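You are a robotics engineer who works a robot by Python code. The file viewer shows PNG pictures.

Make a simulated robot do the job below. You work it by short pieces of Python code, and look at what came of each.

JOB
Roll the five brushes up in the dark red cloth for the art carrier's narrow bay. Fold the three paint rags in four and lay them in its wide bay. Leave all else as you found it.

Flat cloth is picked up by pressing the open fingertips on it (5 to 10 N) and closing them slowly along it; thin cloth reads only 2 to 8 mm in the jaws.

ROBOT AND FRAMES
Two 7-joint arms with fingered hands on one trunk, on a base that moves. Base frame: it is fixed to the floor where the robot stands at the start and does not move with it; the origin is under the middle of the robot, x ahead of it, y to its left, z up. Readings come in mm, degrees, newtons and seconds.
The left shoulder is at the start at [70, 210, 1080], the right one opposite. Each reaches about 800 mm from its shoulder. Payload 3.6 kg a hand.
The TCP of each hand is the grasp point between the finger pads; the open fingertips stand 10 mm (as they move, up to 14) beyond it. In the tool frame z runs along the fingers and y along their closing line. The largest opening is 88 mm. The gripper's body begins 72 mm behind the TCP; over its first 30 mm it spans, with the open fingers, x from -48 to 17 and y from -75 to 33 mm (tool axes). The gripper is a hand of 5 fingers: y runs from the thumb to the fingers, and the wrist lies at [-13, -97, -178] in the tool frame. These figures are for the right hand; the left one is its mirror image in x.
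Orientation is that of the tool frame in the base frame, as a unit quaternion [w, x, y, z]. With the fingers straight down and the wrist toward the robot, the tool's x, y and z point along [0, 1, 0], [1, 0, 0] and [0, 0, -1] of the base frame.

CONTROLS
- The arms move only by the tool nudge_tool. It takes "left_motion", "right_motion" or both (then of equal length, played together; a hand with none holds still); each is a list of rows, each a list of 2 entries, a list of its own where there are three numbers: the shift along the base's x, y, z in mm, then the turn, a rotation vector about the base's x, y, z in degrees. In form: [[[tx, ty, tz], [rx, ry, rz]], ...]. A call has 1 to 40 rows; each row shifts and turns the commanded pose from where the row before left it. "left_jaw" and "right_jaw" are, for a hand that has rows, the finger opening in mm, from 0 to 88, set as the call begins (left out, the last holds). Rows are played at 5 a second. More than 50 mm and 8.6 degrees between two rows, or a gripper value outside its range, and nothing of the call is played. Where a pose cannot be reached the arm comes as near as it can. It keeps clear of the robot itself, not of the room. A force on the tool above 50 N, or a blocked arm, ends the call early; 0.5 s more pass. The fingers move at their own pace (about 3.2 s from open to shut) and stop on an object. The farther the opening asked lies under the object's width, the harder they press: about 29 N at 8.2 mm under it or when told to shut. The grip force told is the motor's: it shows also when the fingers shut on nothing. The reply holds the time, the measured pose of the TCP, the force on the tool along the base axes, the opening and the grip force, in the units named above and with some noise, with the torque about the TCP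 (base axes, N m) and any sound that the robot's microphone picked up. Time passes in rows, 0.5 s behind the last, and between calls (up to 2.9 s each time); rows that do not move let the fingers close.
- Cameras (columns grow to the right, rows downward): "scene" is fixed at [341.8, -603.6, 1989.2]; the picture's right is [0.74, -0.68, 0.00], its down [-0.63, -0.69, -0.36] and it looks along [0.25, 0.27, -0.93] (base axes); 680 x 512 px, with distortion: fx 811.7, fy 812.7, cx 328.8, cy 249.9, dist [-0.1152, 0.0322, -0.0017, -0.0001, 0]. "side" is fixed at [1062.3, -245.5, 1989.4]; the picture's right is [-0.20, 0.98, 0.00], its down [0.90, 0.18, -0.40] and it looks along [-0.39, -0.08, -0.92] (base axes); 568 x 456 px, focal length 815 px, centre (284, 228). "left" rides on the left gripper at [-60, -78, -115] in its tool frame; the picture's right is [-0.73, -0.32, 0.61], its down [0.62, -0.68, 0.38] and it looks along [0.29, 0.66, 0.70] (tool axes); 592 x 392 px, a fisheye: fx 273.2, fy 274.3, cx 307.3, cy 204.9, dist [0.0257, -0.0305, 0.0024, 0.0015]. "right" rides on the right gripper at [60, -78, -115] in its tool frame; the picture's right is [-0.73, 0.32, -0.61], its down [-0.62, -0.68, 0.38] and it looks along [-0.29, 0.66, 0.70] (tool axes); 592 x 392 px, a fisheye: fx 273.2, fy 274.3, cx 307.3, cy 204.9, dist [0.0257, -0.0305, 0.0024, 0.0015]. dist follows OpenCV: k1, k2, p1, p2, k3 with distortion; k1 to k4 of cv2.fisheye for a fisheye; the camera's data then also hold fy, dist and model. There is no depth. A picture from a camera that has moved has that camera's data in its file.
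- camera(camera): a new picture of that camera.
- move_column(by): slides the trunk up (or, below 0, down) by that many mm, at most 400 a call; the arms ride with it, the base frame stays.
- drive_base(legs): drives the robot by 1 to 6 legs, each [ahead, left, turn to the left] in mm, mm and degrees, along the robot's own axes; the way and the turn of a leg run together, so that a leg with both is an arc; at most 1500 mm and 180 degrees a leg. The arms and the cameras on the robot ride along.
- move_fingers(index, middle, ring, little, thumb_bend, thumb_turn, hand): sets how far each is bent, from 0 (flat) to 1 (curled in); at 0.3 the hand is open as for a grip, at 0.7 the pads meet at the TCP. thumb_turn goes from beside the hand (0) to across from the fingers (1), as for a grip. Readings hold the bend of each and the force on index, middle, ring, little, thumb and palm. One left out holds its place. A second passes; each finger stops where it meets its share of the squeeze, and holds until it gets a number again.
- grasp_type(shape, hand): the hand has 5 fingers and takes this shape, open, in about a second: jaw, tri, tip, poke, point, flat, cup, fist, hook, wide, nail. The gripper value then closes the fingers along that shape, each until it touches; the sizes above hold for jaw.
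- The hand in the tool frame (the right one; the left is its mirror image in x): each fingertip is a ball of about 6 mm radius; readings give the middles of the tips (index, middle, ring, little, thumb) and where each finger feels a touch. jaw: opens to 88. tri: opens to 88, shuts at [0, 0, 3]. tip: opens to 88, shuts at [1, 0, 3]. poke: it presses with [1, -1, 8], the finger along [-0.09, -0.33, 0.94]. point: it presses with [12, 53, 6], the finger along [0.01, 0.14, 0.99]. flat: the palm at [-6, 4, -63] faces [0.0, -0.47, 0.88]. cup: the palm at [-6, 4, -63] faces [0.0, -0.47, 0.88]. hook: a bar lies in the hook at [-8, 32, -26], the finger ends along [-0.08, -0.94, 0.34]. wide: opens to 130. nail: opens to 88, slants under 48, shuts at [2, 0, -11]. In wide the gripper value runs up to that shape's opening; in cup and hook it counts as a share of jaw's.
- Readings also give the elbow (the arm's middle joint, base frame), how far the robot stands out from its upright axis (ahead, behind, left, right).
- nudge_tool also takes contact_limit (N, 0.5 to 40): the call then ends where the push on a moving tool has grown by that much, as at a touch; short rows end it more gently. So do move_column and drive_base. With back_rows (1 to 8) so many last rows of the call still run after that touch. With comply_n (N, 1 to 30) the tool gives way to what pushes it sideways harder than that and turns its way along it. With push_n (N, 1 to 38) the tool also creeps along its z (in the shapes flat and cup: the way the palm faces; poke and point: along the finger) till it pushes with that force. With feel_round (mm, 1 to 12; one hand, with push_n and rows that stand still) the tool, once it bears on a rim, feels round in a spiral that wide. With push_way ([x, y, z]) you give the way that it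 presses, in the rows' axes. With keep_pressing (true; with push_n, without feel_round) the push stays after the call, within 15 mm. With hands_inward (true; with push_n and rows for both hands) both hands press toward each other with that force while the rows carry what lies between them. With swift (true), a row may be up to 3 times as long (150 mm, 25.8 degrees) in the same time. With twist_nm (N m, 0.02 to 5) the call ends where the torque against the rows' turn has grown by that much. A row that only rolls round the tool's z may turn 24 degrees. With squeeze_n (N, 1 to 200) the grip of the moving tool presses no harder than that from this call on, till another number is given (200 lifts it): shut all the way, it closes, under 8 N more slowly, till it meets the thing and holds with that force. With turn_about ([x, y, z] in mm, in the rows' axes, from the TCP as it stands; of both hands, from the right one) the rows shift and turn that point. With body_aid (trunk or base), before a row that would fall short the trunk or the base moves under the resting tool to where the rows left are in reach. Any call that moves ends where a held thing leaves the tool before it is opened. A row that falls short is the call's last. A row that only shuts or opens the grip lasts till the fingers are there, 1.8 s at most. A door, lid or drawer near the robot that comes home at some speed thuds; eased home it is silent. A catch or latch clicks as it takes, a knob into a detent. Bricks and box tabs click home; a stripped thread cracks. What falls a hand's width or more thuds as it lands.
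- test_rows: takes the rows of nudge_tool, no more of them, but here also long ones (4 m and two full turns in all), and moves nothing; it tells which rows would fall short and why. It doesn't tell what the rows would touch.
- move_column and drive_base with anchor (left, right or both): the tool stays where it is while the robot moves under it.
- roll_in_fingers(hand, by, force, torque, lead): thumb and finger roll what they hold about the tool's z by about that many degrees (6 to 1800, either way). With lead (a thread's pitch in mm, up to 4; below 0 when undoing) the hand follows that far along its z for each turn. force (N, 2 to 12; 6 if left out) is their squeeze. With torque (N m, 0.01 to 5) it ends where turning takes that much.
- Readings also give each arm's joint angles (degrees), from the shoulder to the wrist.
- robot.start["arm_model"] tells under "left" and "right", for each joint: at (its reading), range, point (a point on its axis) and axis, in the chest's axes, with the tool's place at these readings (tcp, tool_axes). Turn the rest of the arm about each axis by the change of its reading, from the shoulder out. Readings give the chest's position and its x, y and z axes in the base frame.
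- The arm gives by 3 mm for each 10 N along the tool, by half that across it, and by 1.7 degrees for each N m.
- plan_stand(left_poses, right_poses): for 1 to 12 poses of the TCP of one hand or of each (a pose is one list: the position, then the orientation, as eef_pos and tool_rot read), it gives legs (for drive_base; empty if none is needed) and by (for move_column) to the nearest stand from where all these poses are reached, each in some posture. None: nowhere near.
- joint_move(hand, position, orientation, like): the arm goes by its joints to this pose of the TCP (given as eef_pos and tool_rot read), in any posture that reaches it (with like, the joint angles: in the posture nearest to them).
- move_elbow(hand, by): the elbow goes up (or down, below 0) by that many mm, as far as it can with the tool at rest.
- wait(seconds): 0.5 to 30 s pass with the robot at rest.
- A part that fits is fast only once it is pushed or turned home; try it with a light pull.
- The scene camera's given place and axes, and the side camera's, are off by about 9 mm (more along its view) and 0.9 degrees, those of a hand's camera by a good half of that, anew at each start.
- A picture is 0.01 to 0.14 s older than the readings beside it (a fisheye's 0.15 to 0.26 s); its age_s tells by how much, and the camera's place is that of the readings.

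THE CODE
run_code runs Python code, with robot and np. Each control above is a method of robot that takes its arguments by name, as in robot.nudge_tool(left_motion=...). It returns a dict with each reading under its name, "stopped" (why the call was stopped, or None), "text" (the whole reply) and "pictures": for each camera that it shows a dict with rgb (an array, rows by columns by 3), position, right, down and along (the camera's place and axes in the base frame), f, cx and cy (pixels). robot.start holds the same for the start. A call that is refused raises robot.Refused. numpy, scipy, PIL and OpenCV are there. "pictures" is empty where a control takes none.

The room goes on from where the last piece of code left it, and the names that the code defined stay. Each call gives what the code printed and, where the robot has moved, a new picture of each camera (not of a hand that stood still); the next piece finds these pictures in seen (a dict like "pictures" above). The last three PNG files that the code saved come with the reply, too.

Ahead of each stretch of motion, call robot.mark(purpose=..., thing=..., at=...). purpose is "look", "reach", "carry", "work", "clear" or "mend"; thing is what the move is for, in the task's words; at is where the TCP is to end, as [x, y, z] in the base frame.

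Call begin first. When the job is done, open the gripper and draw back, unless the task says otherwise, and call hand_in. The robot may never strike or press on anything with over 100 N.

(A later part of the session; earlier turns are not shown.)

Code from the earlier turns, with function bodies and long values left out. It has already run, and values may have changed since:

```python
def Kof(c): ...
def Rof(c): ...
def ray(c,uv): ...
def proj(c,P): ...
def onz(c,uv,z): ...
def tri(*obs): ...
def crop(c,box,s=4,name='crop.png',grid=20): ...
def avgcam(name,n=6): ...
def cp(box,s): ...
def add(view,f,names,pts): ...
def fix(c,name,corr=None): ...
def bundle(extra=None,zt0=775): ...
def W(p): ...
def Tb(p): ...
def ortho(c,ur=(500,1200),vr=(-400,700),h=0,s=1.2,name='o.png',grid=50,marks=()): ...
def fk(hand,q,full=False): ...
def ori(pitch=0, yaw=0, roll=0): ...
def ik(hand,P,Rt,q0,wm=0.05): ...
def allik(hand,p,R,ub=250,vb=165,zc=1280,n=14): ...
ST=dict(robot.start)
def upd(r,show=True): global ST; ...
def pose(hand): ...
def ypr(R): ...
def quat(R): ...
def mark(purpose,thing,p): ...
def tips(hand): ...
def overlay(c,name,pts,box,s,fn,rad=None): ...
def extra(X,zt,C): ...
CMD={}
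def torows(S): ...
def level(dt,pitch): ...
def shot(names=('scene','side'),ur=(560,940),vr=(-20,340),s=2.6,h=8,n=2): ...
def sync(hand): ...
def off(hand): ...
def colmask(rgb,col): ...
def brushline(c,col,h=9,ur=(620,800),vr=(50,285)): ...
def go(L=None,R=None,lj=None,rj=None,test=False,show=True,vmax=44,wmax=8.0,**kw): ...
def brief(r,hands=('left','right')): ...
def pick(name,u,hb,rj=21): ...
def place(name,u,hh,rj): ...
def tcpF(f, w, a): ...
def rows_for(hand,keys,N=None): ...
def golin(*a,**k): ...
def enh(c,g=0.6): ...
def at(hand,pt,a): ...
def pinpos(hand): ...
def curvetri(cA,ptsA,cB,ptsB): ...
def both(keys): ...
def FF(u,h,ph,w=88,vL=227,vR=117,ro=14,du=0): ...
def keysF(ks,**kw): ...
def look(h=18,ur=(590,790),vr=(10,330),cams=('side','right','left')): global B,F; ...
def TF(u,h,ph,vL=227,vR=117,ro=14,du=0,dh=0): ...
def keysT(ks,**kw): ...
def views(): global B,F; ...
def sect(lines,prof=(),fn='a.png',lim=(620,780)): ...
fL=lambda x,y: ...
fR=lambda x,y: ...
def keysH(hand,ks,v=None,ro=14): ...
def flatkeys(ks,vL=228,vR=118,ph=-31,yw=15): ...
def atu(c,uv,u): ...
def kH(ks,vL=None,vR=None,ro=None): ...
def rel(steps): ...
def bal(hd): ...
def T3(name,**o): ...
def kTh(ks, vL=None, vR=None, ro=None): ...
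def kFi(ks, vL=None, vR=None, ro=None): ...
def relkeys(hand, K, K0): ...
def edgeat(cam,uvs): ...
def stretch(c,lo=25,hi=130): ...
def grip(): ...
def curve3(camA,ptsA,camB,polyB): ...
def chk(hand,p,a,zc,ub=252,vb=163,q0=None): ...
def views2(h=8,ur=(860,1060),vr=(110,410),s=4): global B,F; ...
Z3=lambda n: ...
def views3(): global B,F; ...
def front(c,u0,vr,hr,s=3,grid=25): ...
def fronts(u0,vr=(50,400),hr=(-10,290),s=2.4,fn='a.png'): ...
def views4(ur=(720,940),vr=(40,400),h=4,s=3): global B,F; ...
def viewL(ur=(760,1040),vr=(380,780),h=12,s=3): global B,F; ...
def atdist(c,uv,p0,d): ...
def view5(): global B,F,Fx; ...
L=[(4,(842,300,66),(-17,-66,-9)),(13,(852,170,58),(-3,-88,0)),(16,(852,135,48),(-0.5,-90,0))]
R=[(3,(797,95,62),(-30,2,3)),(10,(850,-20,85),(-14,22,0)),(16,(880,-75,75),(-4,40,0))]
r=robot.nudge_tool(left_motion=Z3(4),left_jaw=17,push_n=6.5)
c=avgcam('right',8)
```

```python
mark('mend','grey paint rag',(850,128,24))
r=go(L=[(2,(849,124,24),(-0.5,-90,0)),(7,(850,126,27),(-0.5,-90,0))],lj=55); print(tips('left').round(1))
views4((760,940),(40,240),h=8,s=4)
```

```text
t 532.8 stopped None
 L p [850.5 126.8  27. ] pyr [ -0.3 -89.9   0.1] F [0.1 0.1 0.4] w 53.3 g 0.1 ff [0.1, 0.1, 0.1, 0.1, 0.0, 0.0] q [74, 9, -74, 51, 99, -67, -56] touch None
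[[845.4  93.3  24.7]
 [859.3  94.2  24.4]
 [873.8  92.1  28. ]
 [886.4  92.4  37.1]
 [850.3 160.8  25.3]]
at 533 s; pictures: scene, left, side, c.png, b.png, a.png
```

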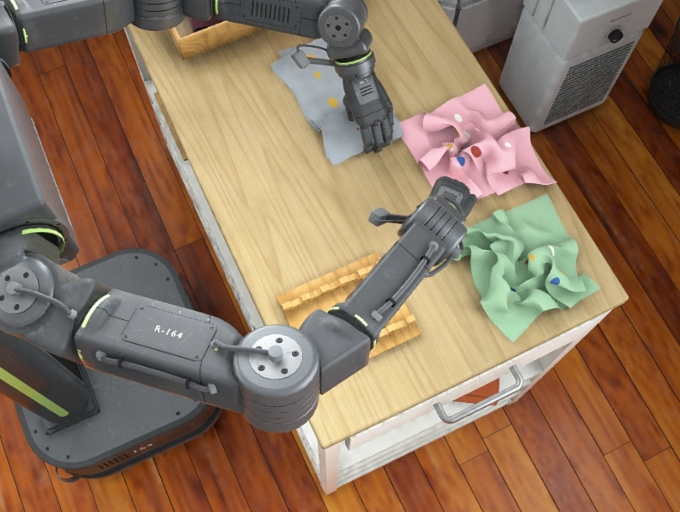

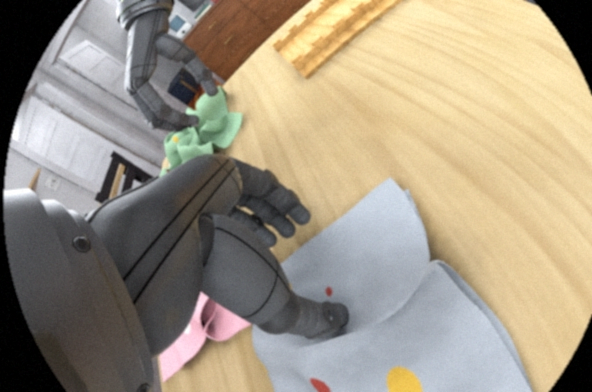

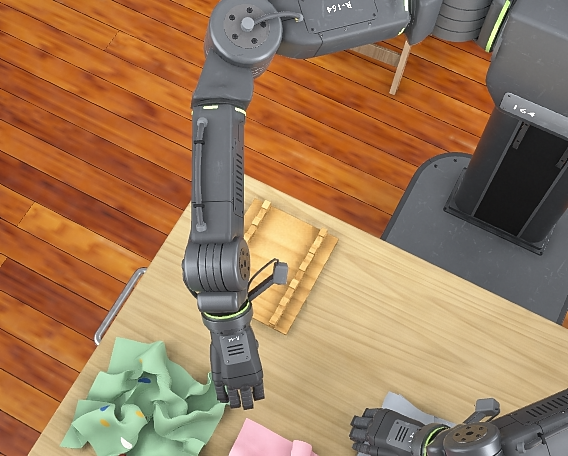

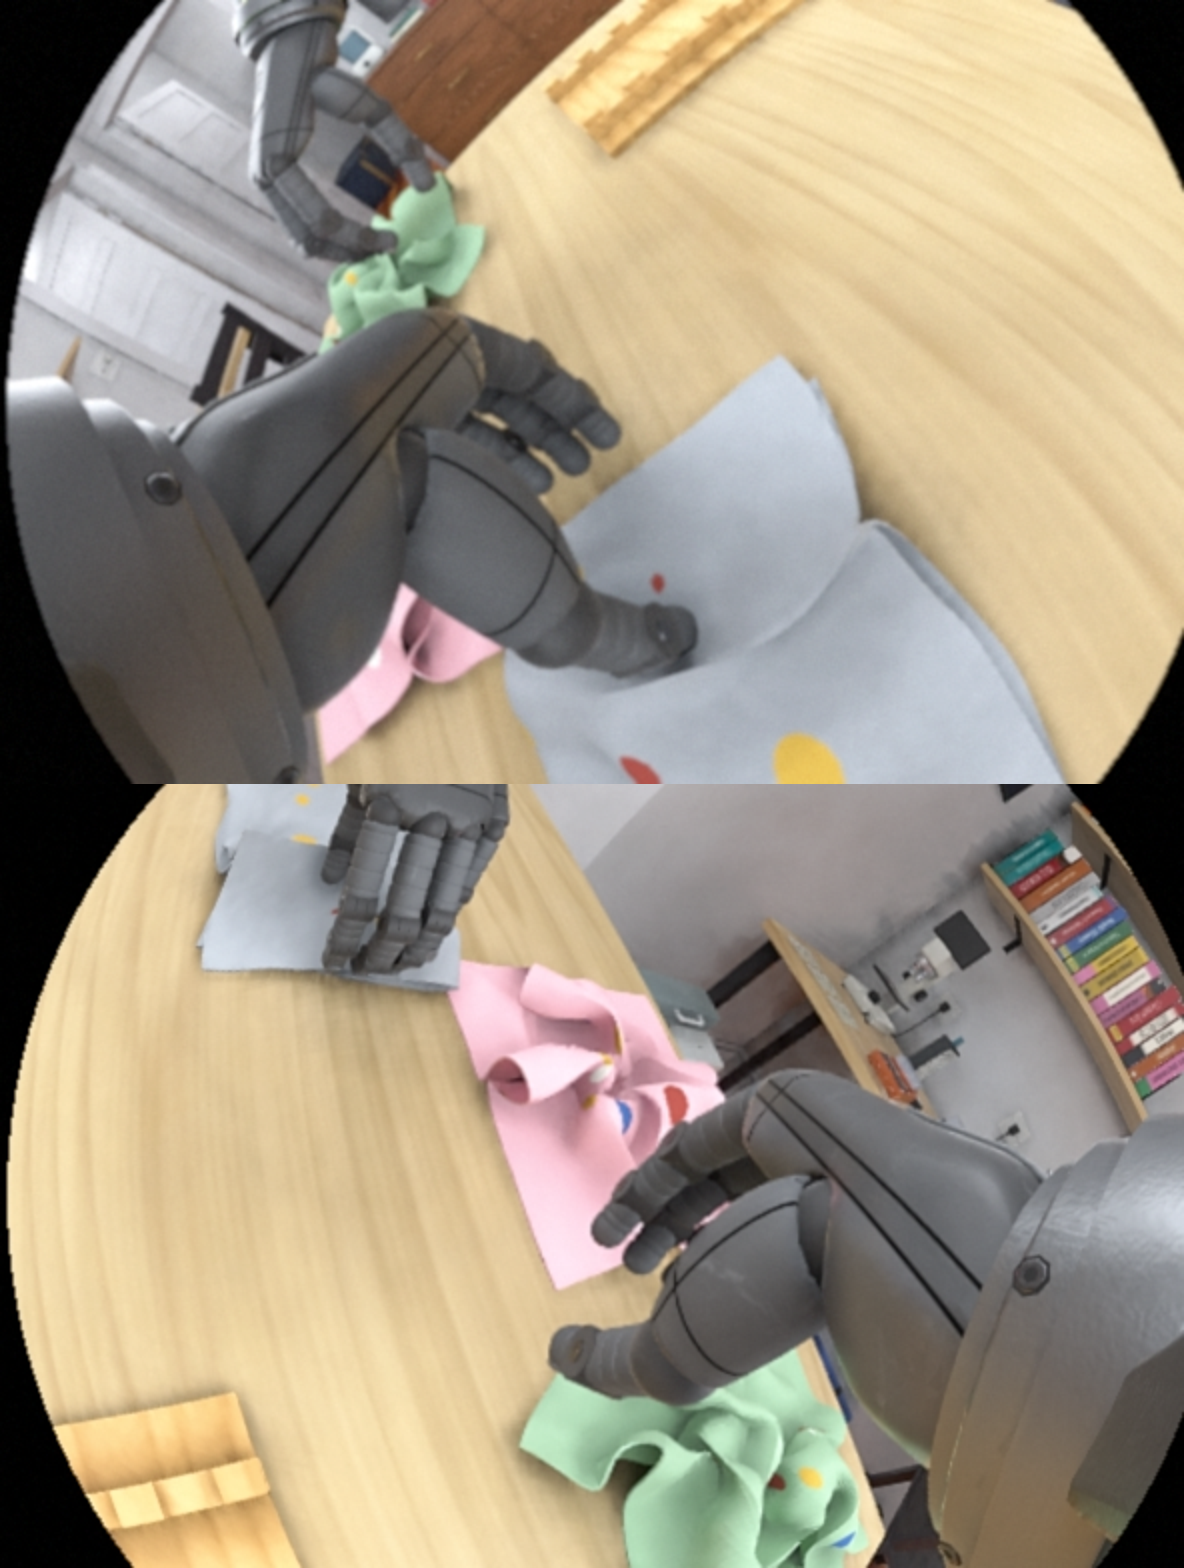

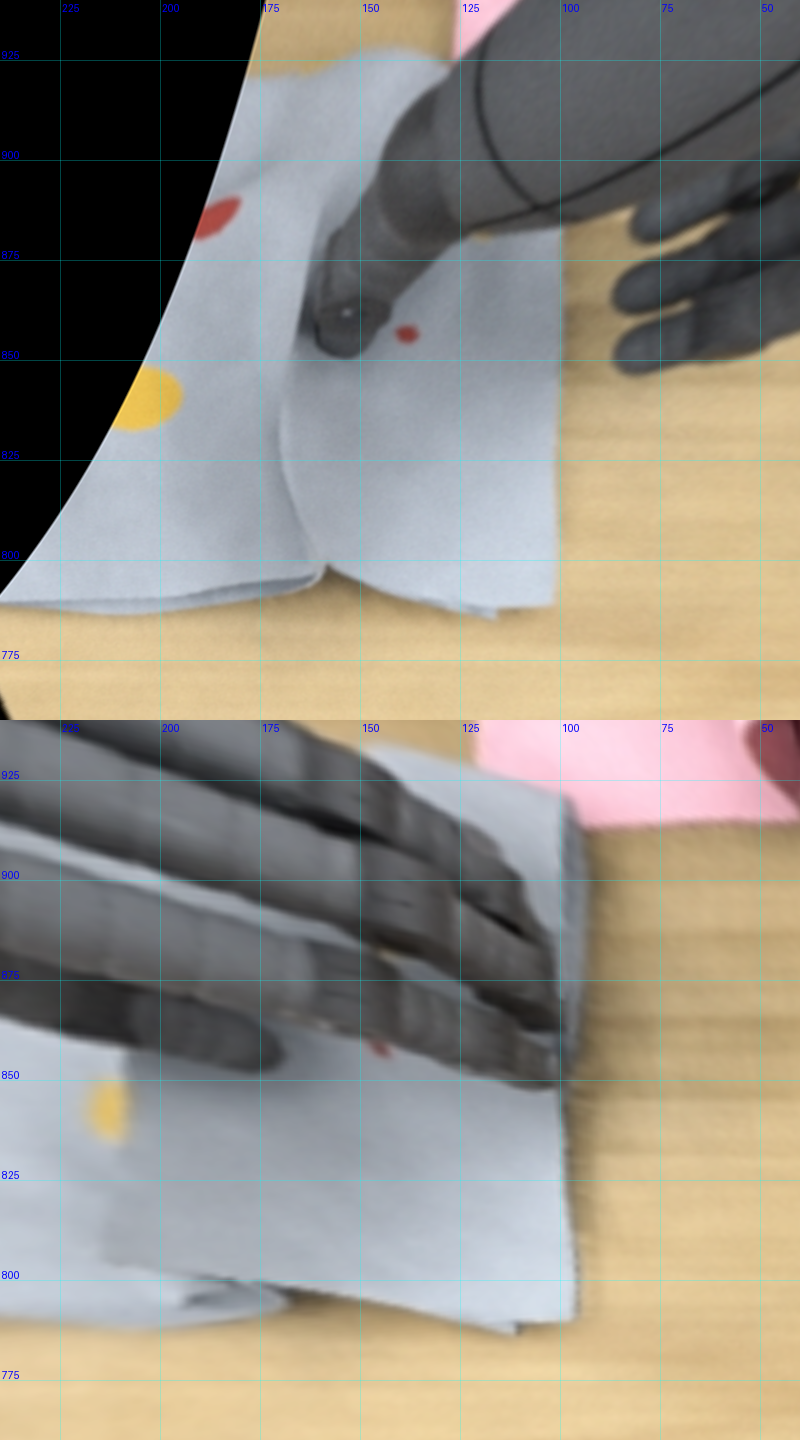

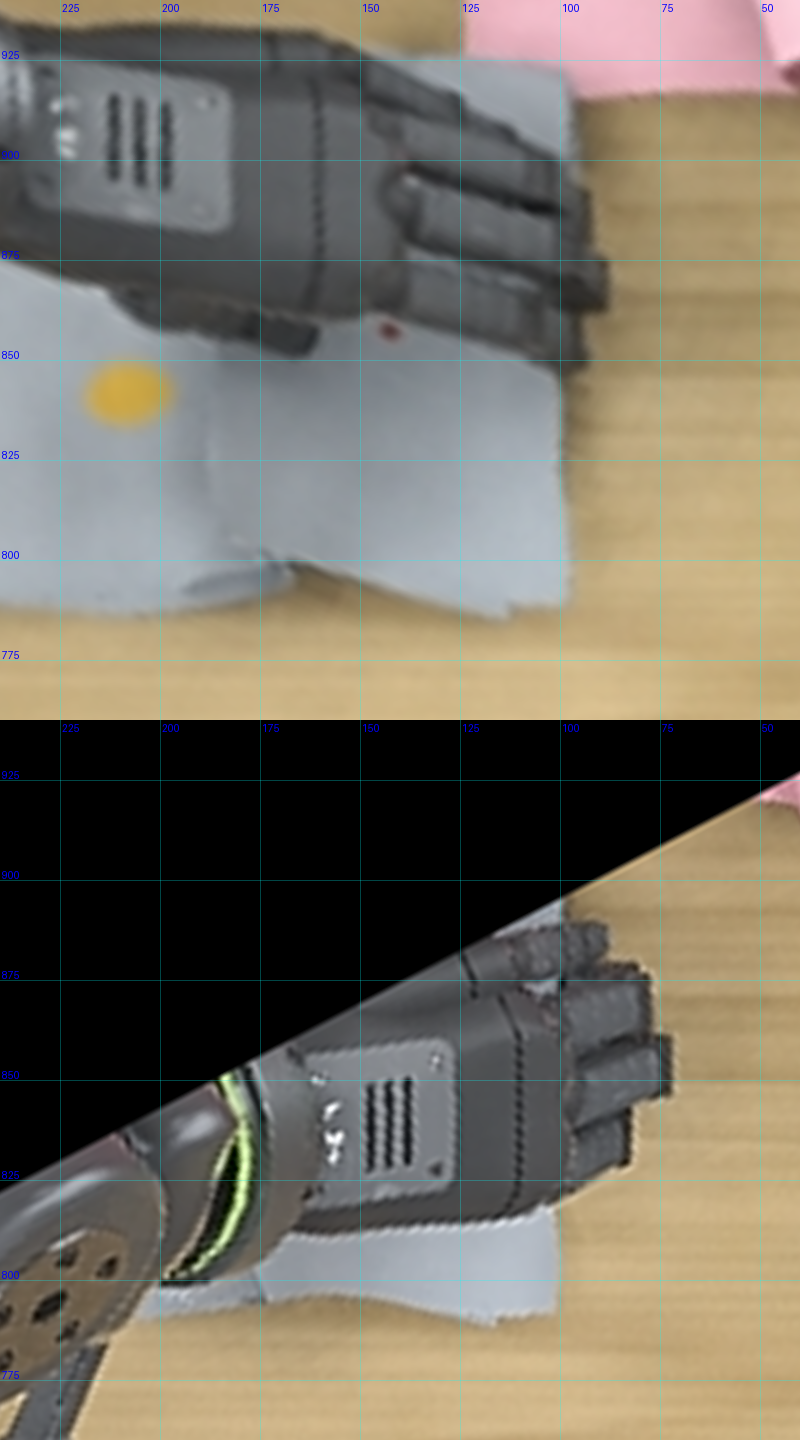

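```python
import inspect
print(CMD)
views4((740,1020),(-320,420),5,1.5)
```

```text
{'left': (array([850., 126.,  27.]), array([ -0.5, -90. ,   0. ])), 'right': (array([880., -75.,  75.]), array([-4., 40.,  0.]))}
at 533 s; pictures: c.png, b.png, a.png
```

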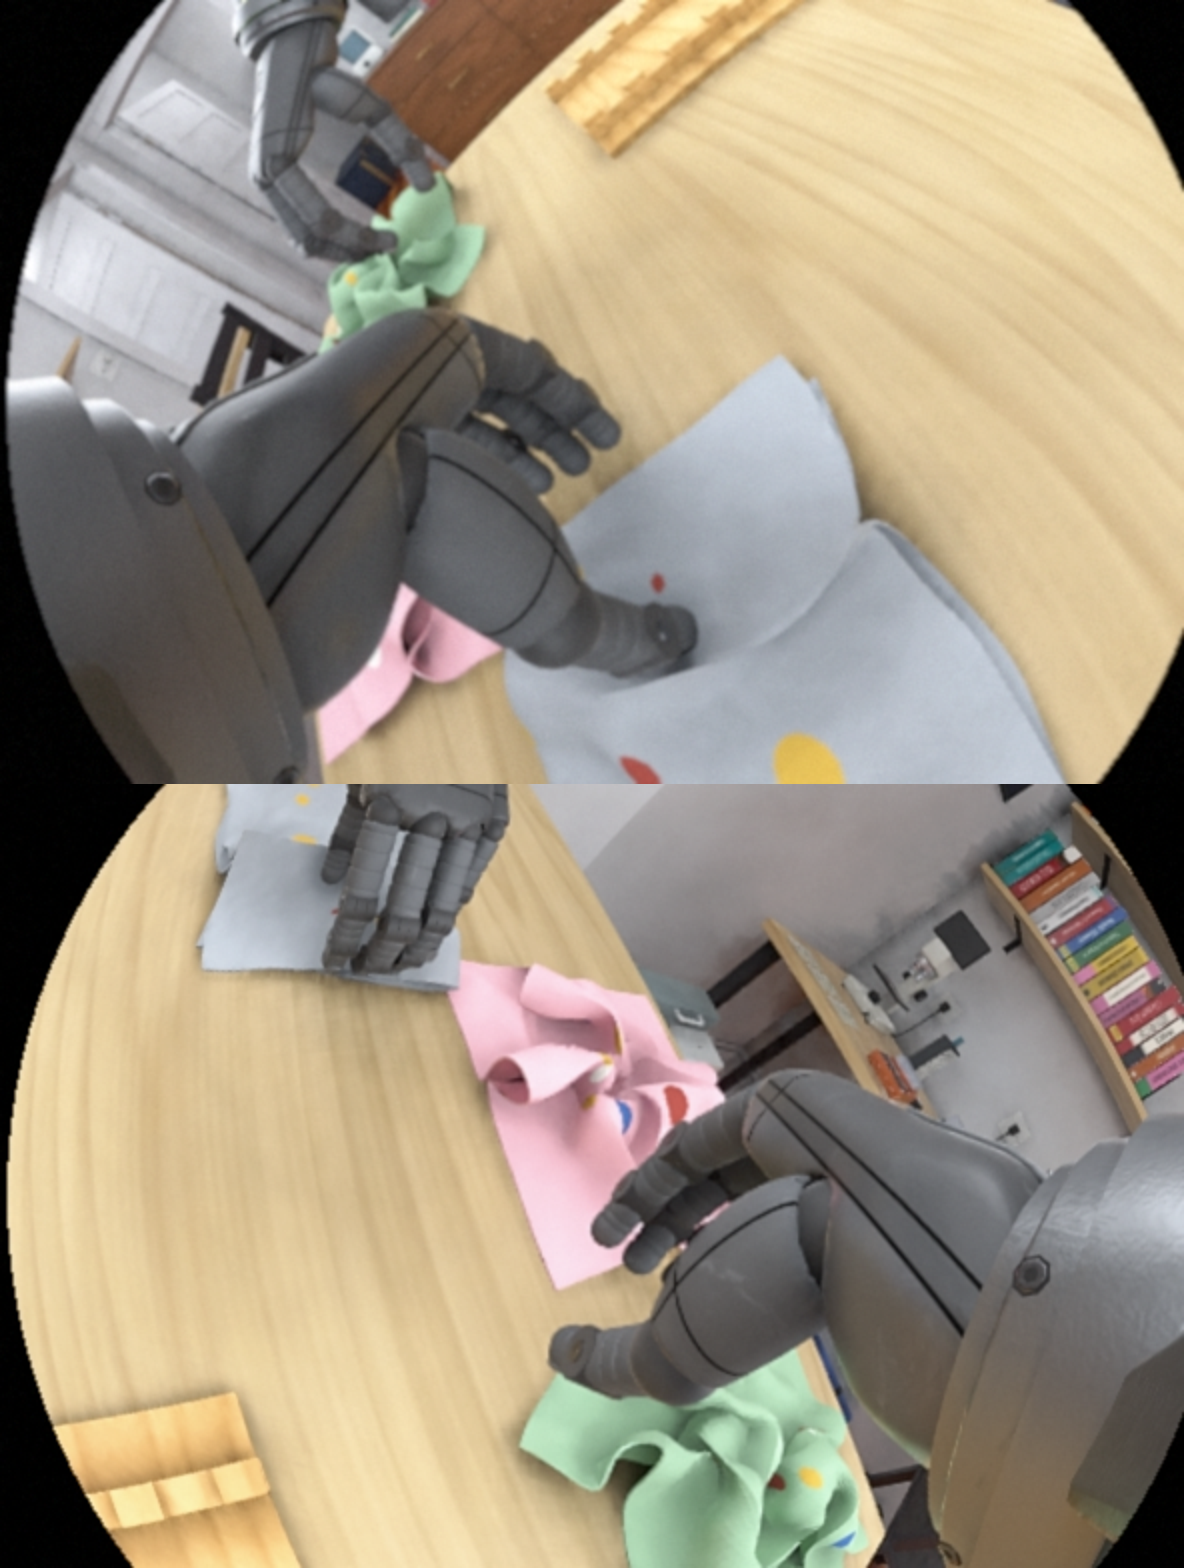

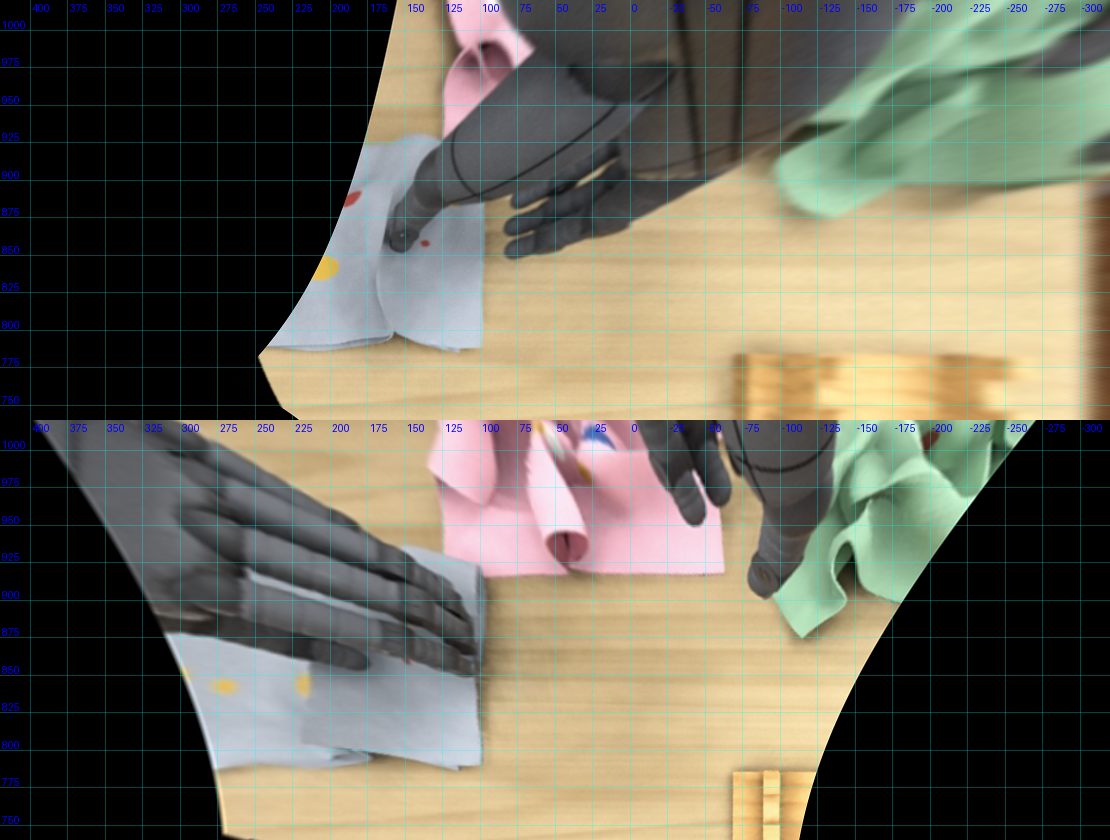

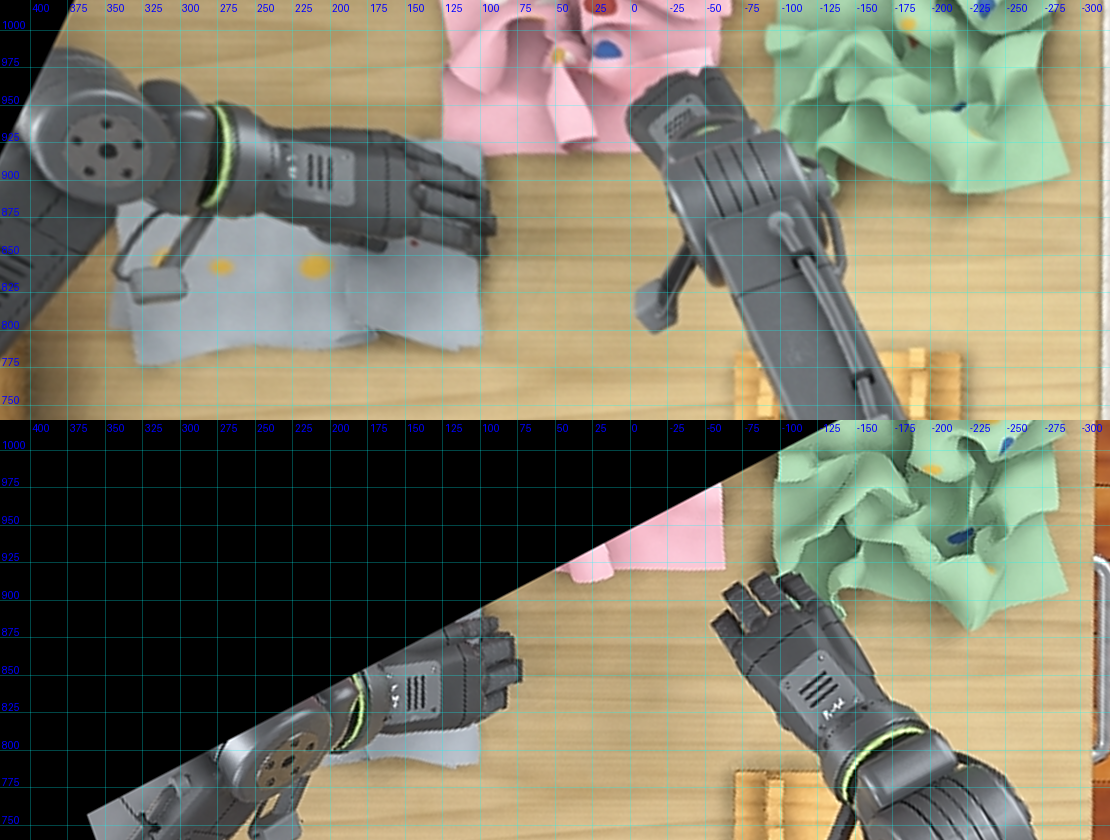

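```python
mark('reach','grey paint rag',(851,140,15))
r=go(L=[(2,(850.5,134,36),(-.5,-90,0)),(4,(851,141,33),(-.5,-90,0)),(7,(851,141,19),(-.5,-90,0))],lj=62)
print(tips('left').round(1))
views4((740,980),(40,400),5,3)
```

```text
t 534.7 stopped None
 L p [851.2 141.5  19.7] pyr [ -0.3 -90.4   0.1] F [0.4 0.4 2.4] w 60.5 g 0.0 ff [0.1, 0.0, 0.0, 0.0, 0.0, 0.0] q [73, 10, -73, 51, 99, -68, -58] touch None
[[846.2 105.   16.9]
 [859.6 104.5  17. ]
 [873.5 104.2  20.7]
 [886.5 106.6  30.2]
 [851.8 180.4  17.6]]
at 535 s; pictures: scene, left, side, c.png, b.png, a.png
```

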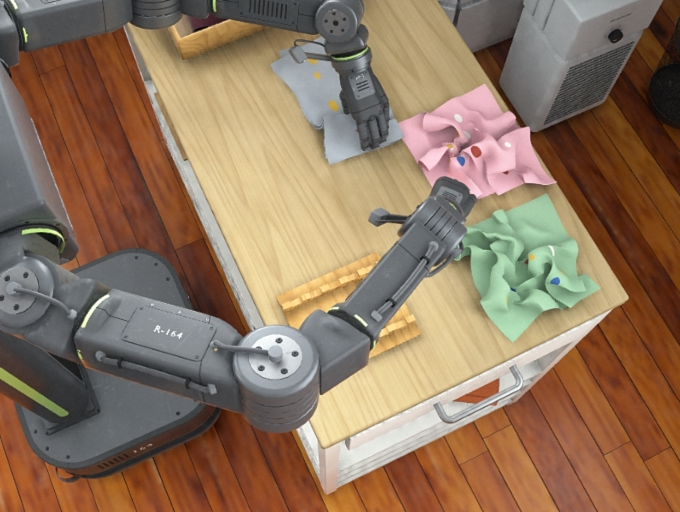

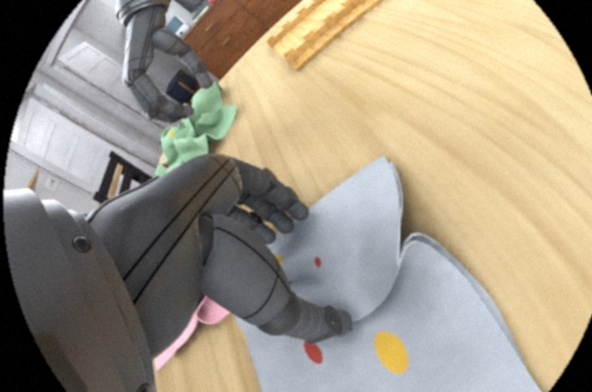

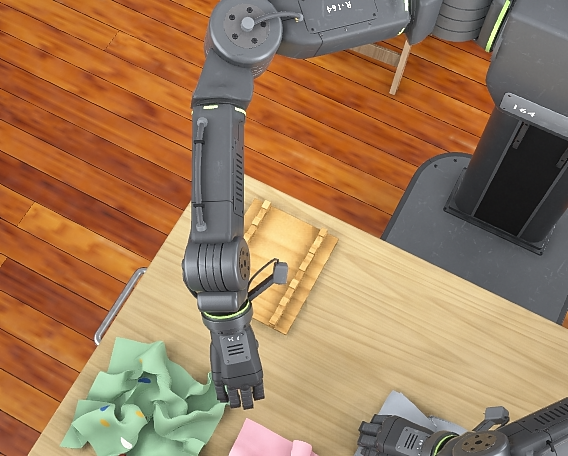

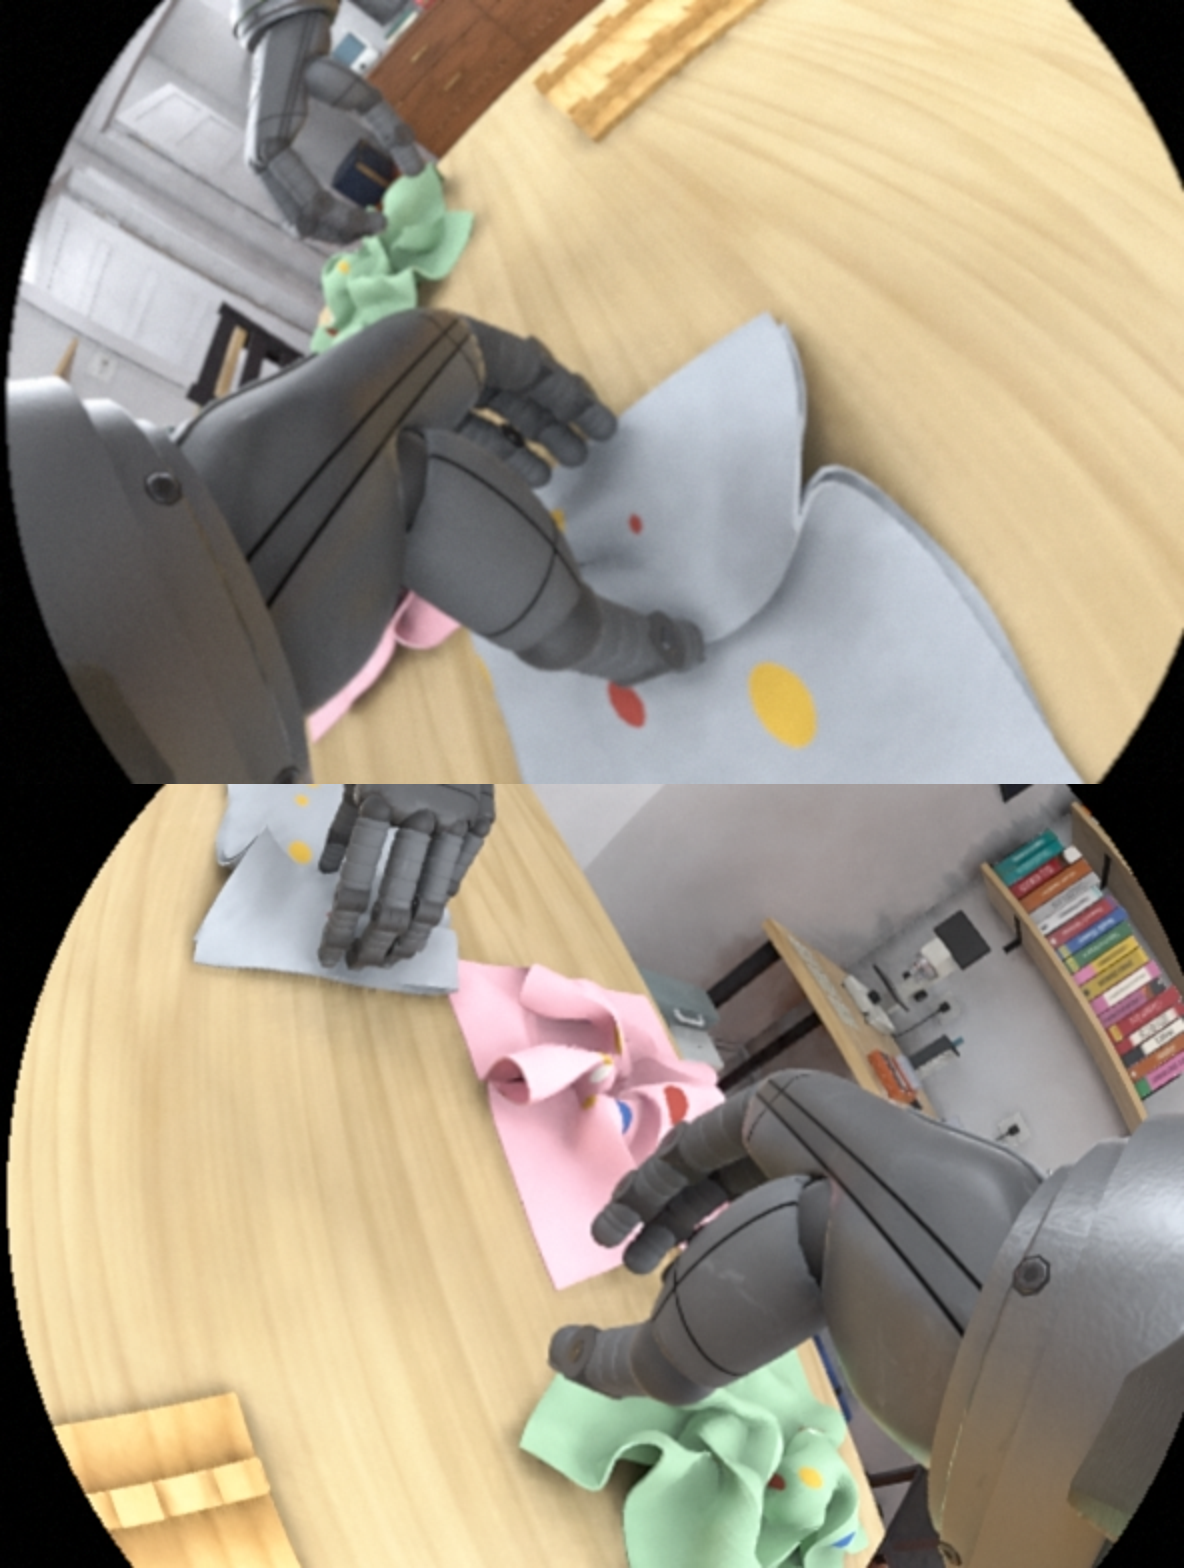

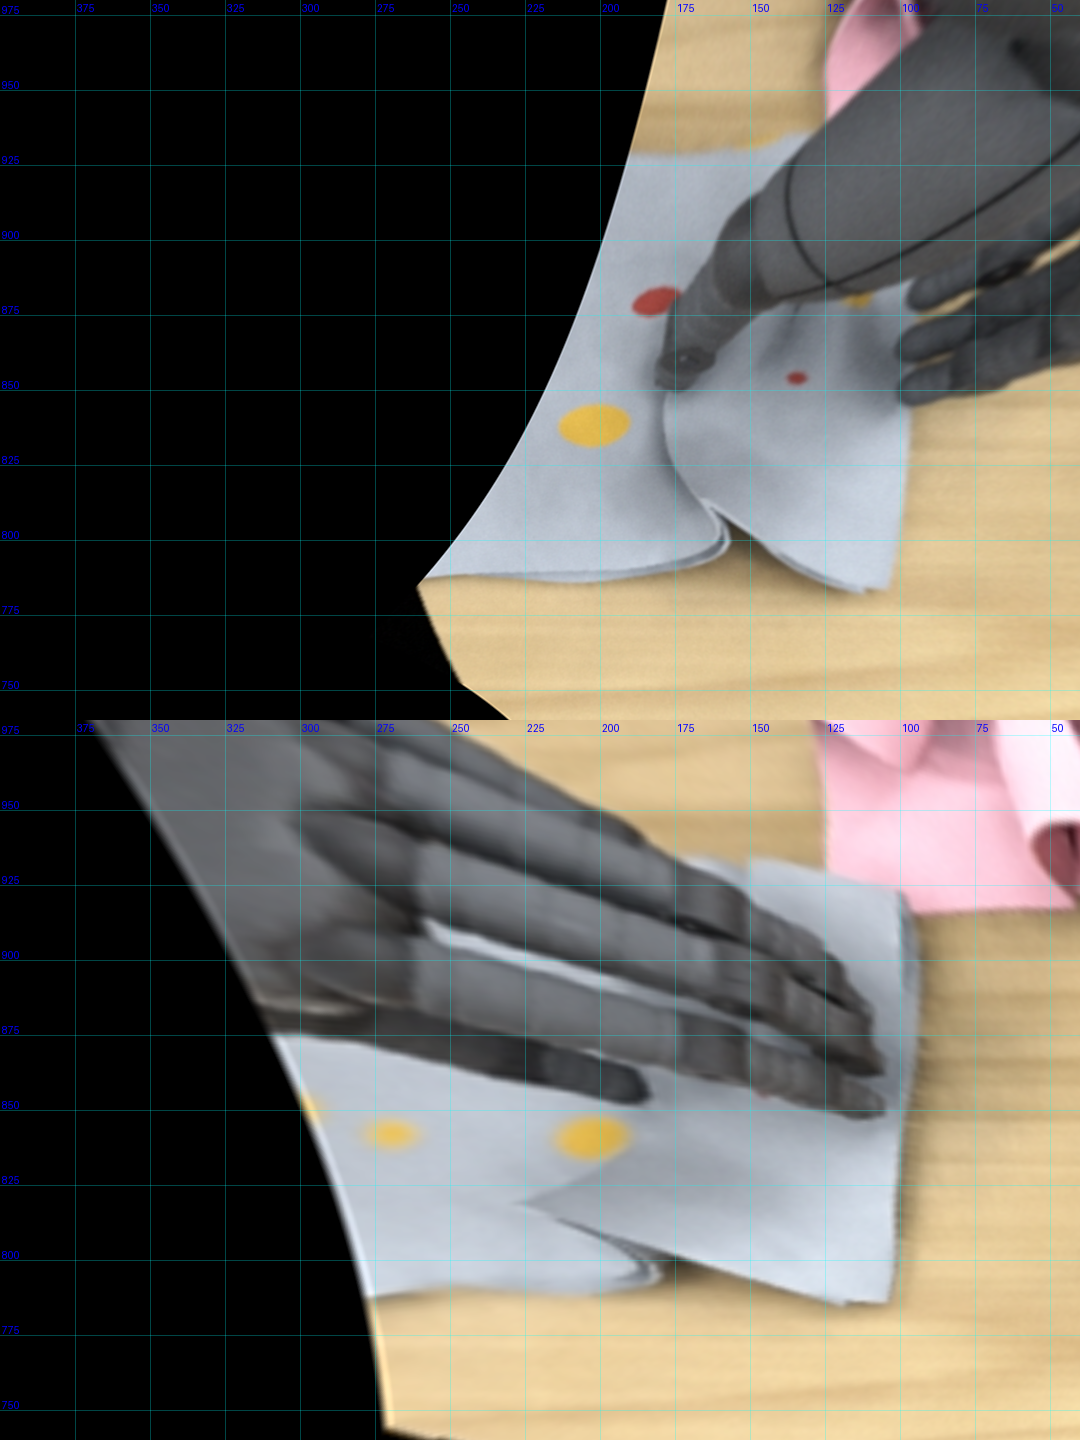

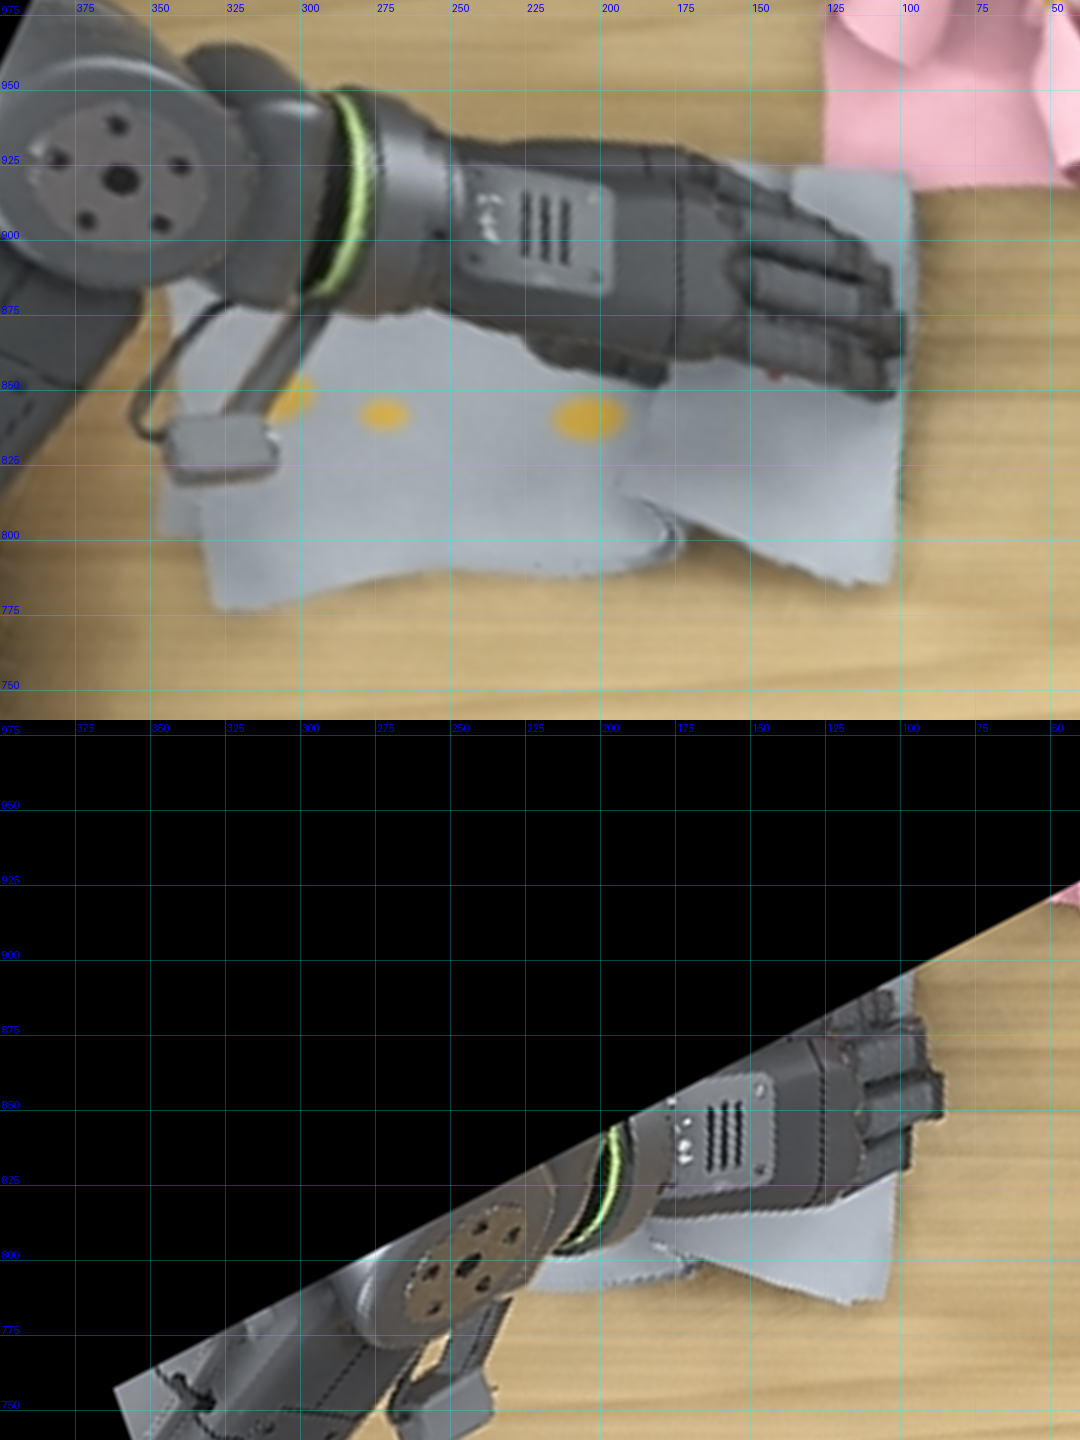

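```python
mark('work','grey paint rag',(851,141,15))
r=robot.nudge_tool(left_motion=rel([(0,0,-1.5),(0,0,-1.5)])+Z3(3),push_n=6.5); upd(r); sync('left')
r=robot.nudge_tool(left_motion=Z3(9),left_jaw=18,push_n=6.5); upd(r); sync('left')
print(tips('left').round(1))
views4((740,980),(40,400),5,3)
```

```text
t 536.4 stopped None
 L p [851.1 142.1  16.5] pyr [ -0.3 -90.3   0.1] F [0.5 0.1 4.7] w 45.8 g 2.7 ff [0.0, 0.1, 0.0, 0.0, 0.1, 0.1] q [73, 10, -73, 51, 99, -68, -58] touch None
 R p [879.4 -74.9  73.9] pyr [-3.8 39.8  0.2] F [-0.2 -0.4 -0.3] w 28.8 g 0.1 ff [0.0, 0.1, 0.1, 0.0, 0.1, 0.0] q [101, 49, -116, 80, 114, -35, -20] touch None
t 539.5 stopped None
 L p [850.7 141.5  16. ] pyr [ -0.5 -90.3   0.1] F [ 1.6 -1.8  7.5] w 7.9 g 0.6 ff [0.0, 0.0, 0.1, 0.1, 0.1, 0.0] q [72, 10, -72, 51, 99, -68, -58] touch None
 R p [879.2 -75.1  74.2] pyr [-3.8 39.8  0.2] F [ 0.1 -0.4 -0.2] w 28.8 g 0.1 ff [0.0, 0.0, 0.0, 0.0, 0.0, 0.0] q [101, 49, -116, 80, 114, -35, -20] touch None
[[846.6 134.4  12.5]
 [860.3 132.7  13.1]
 [873.8 137.   16.4]
 [886.6 136.2  26.3]
 [850.7 153.5  13.7]]
at 539 s; pictures: scene, left, side, c.png, b.png, a.png
```

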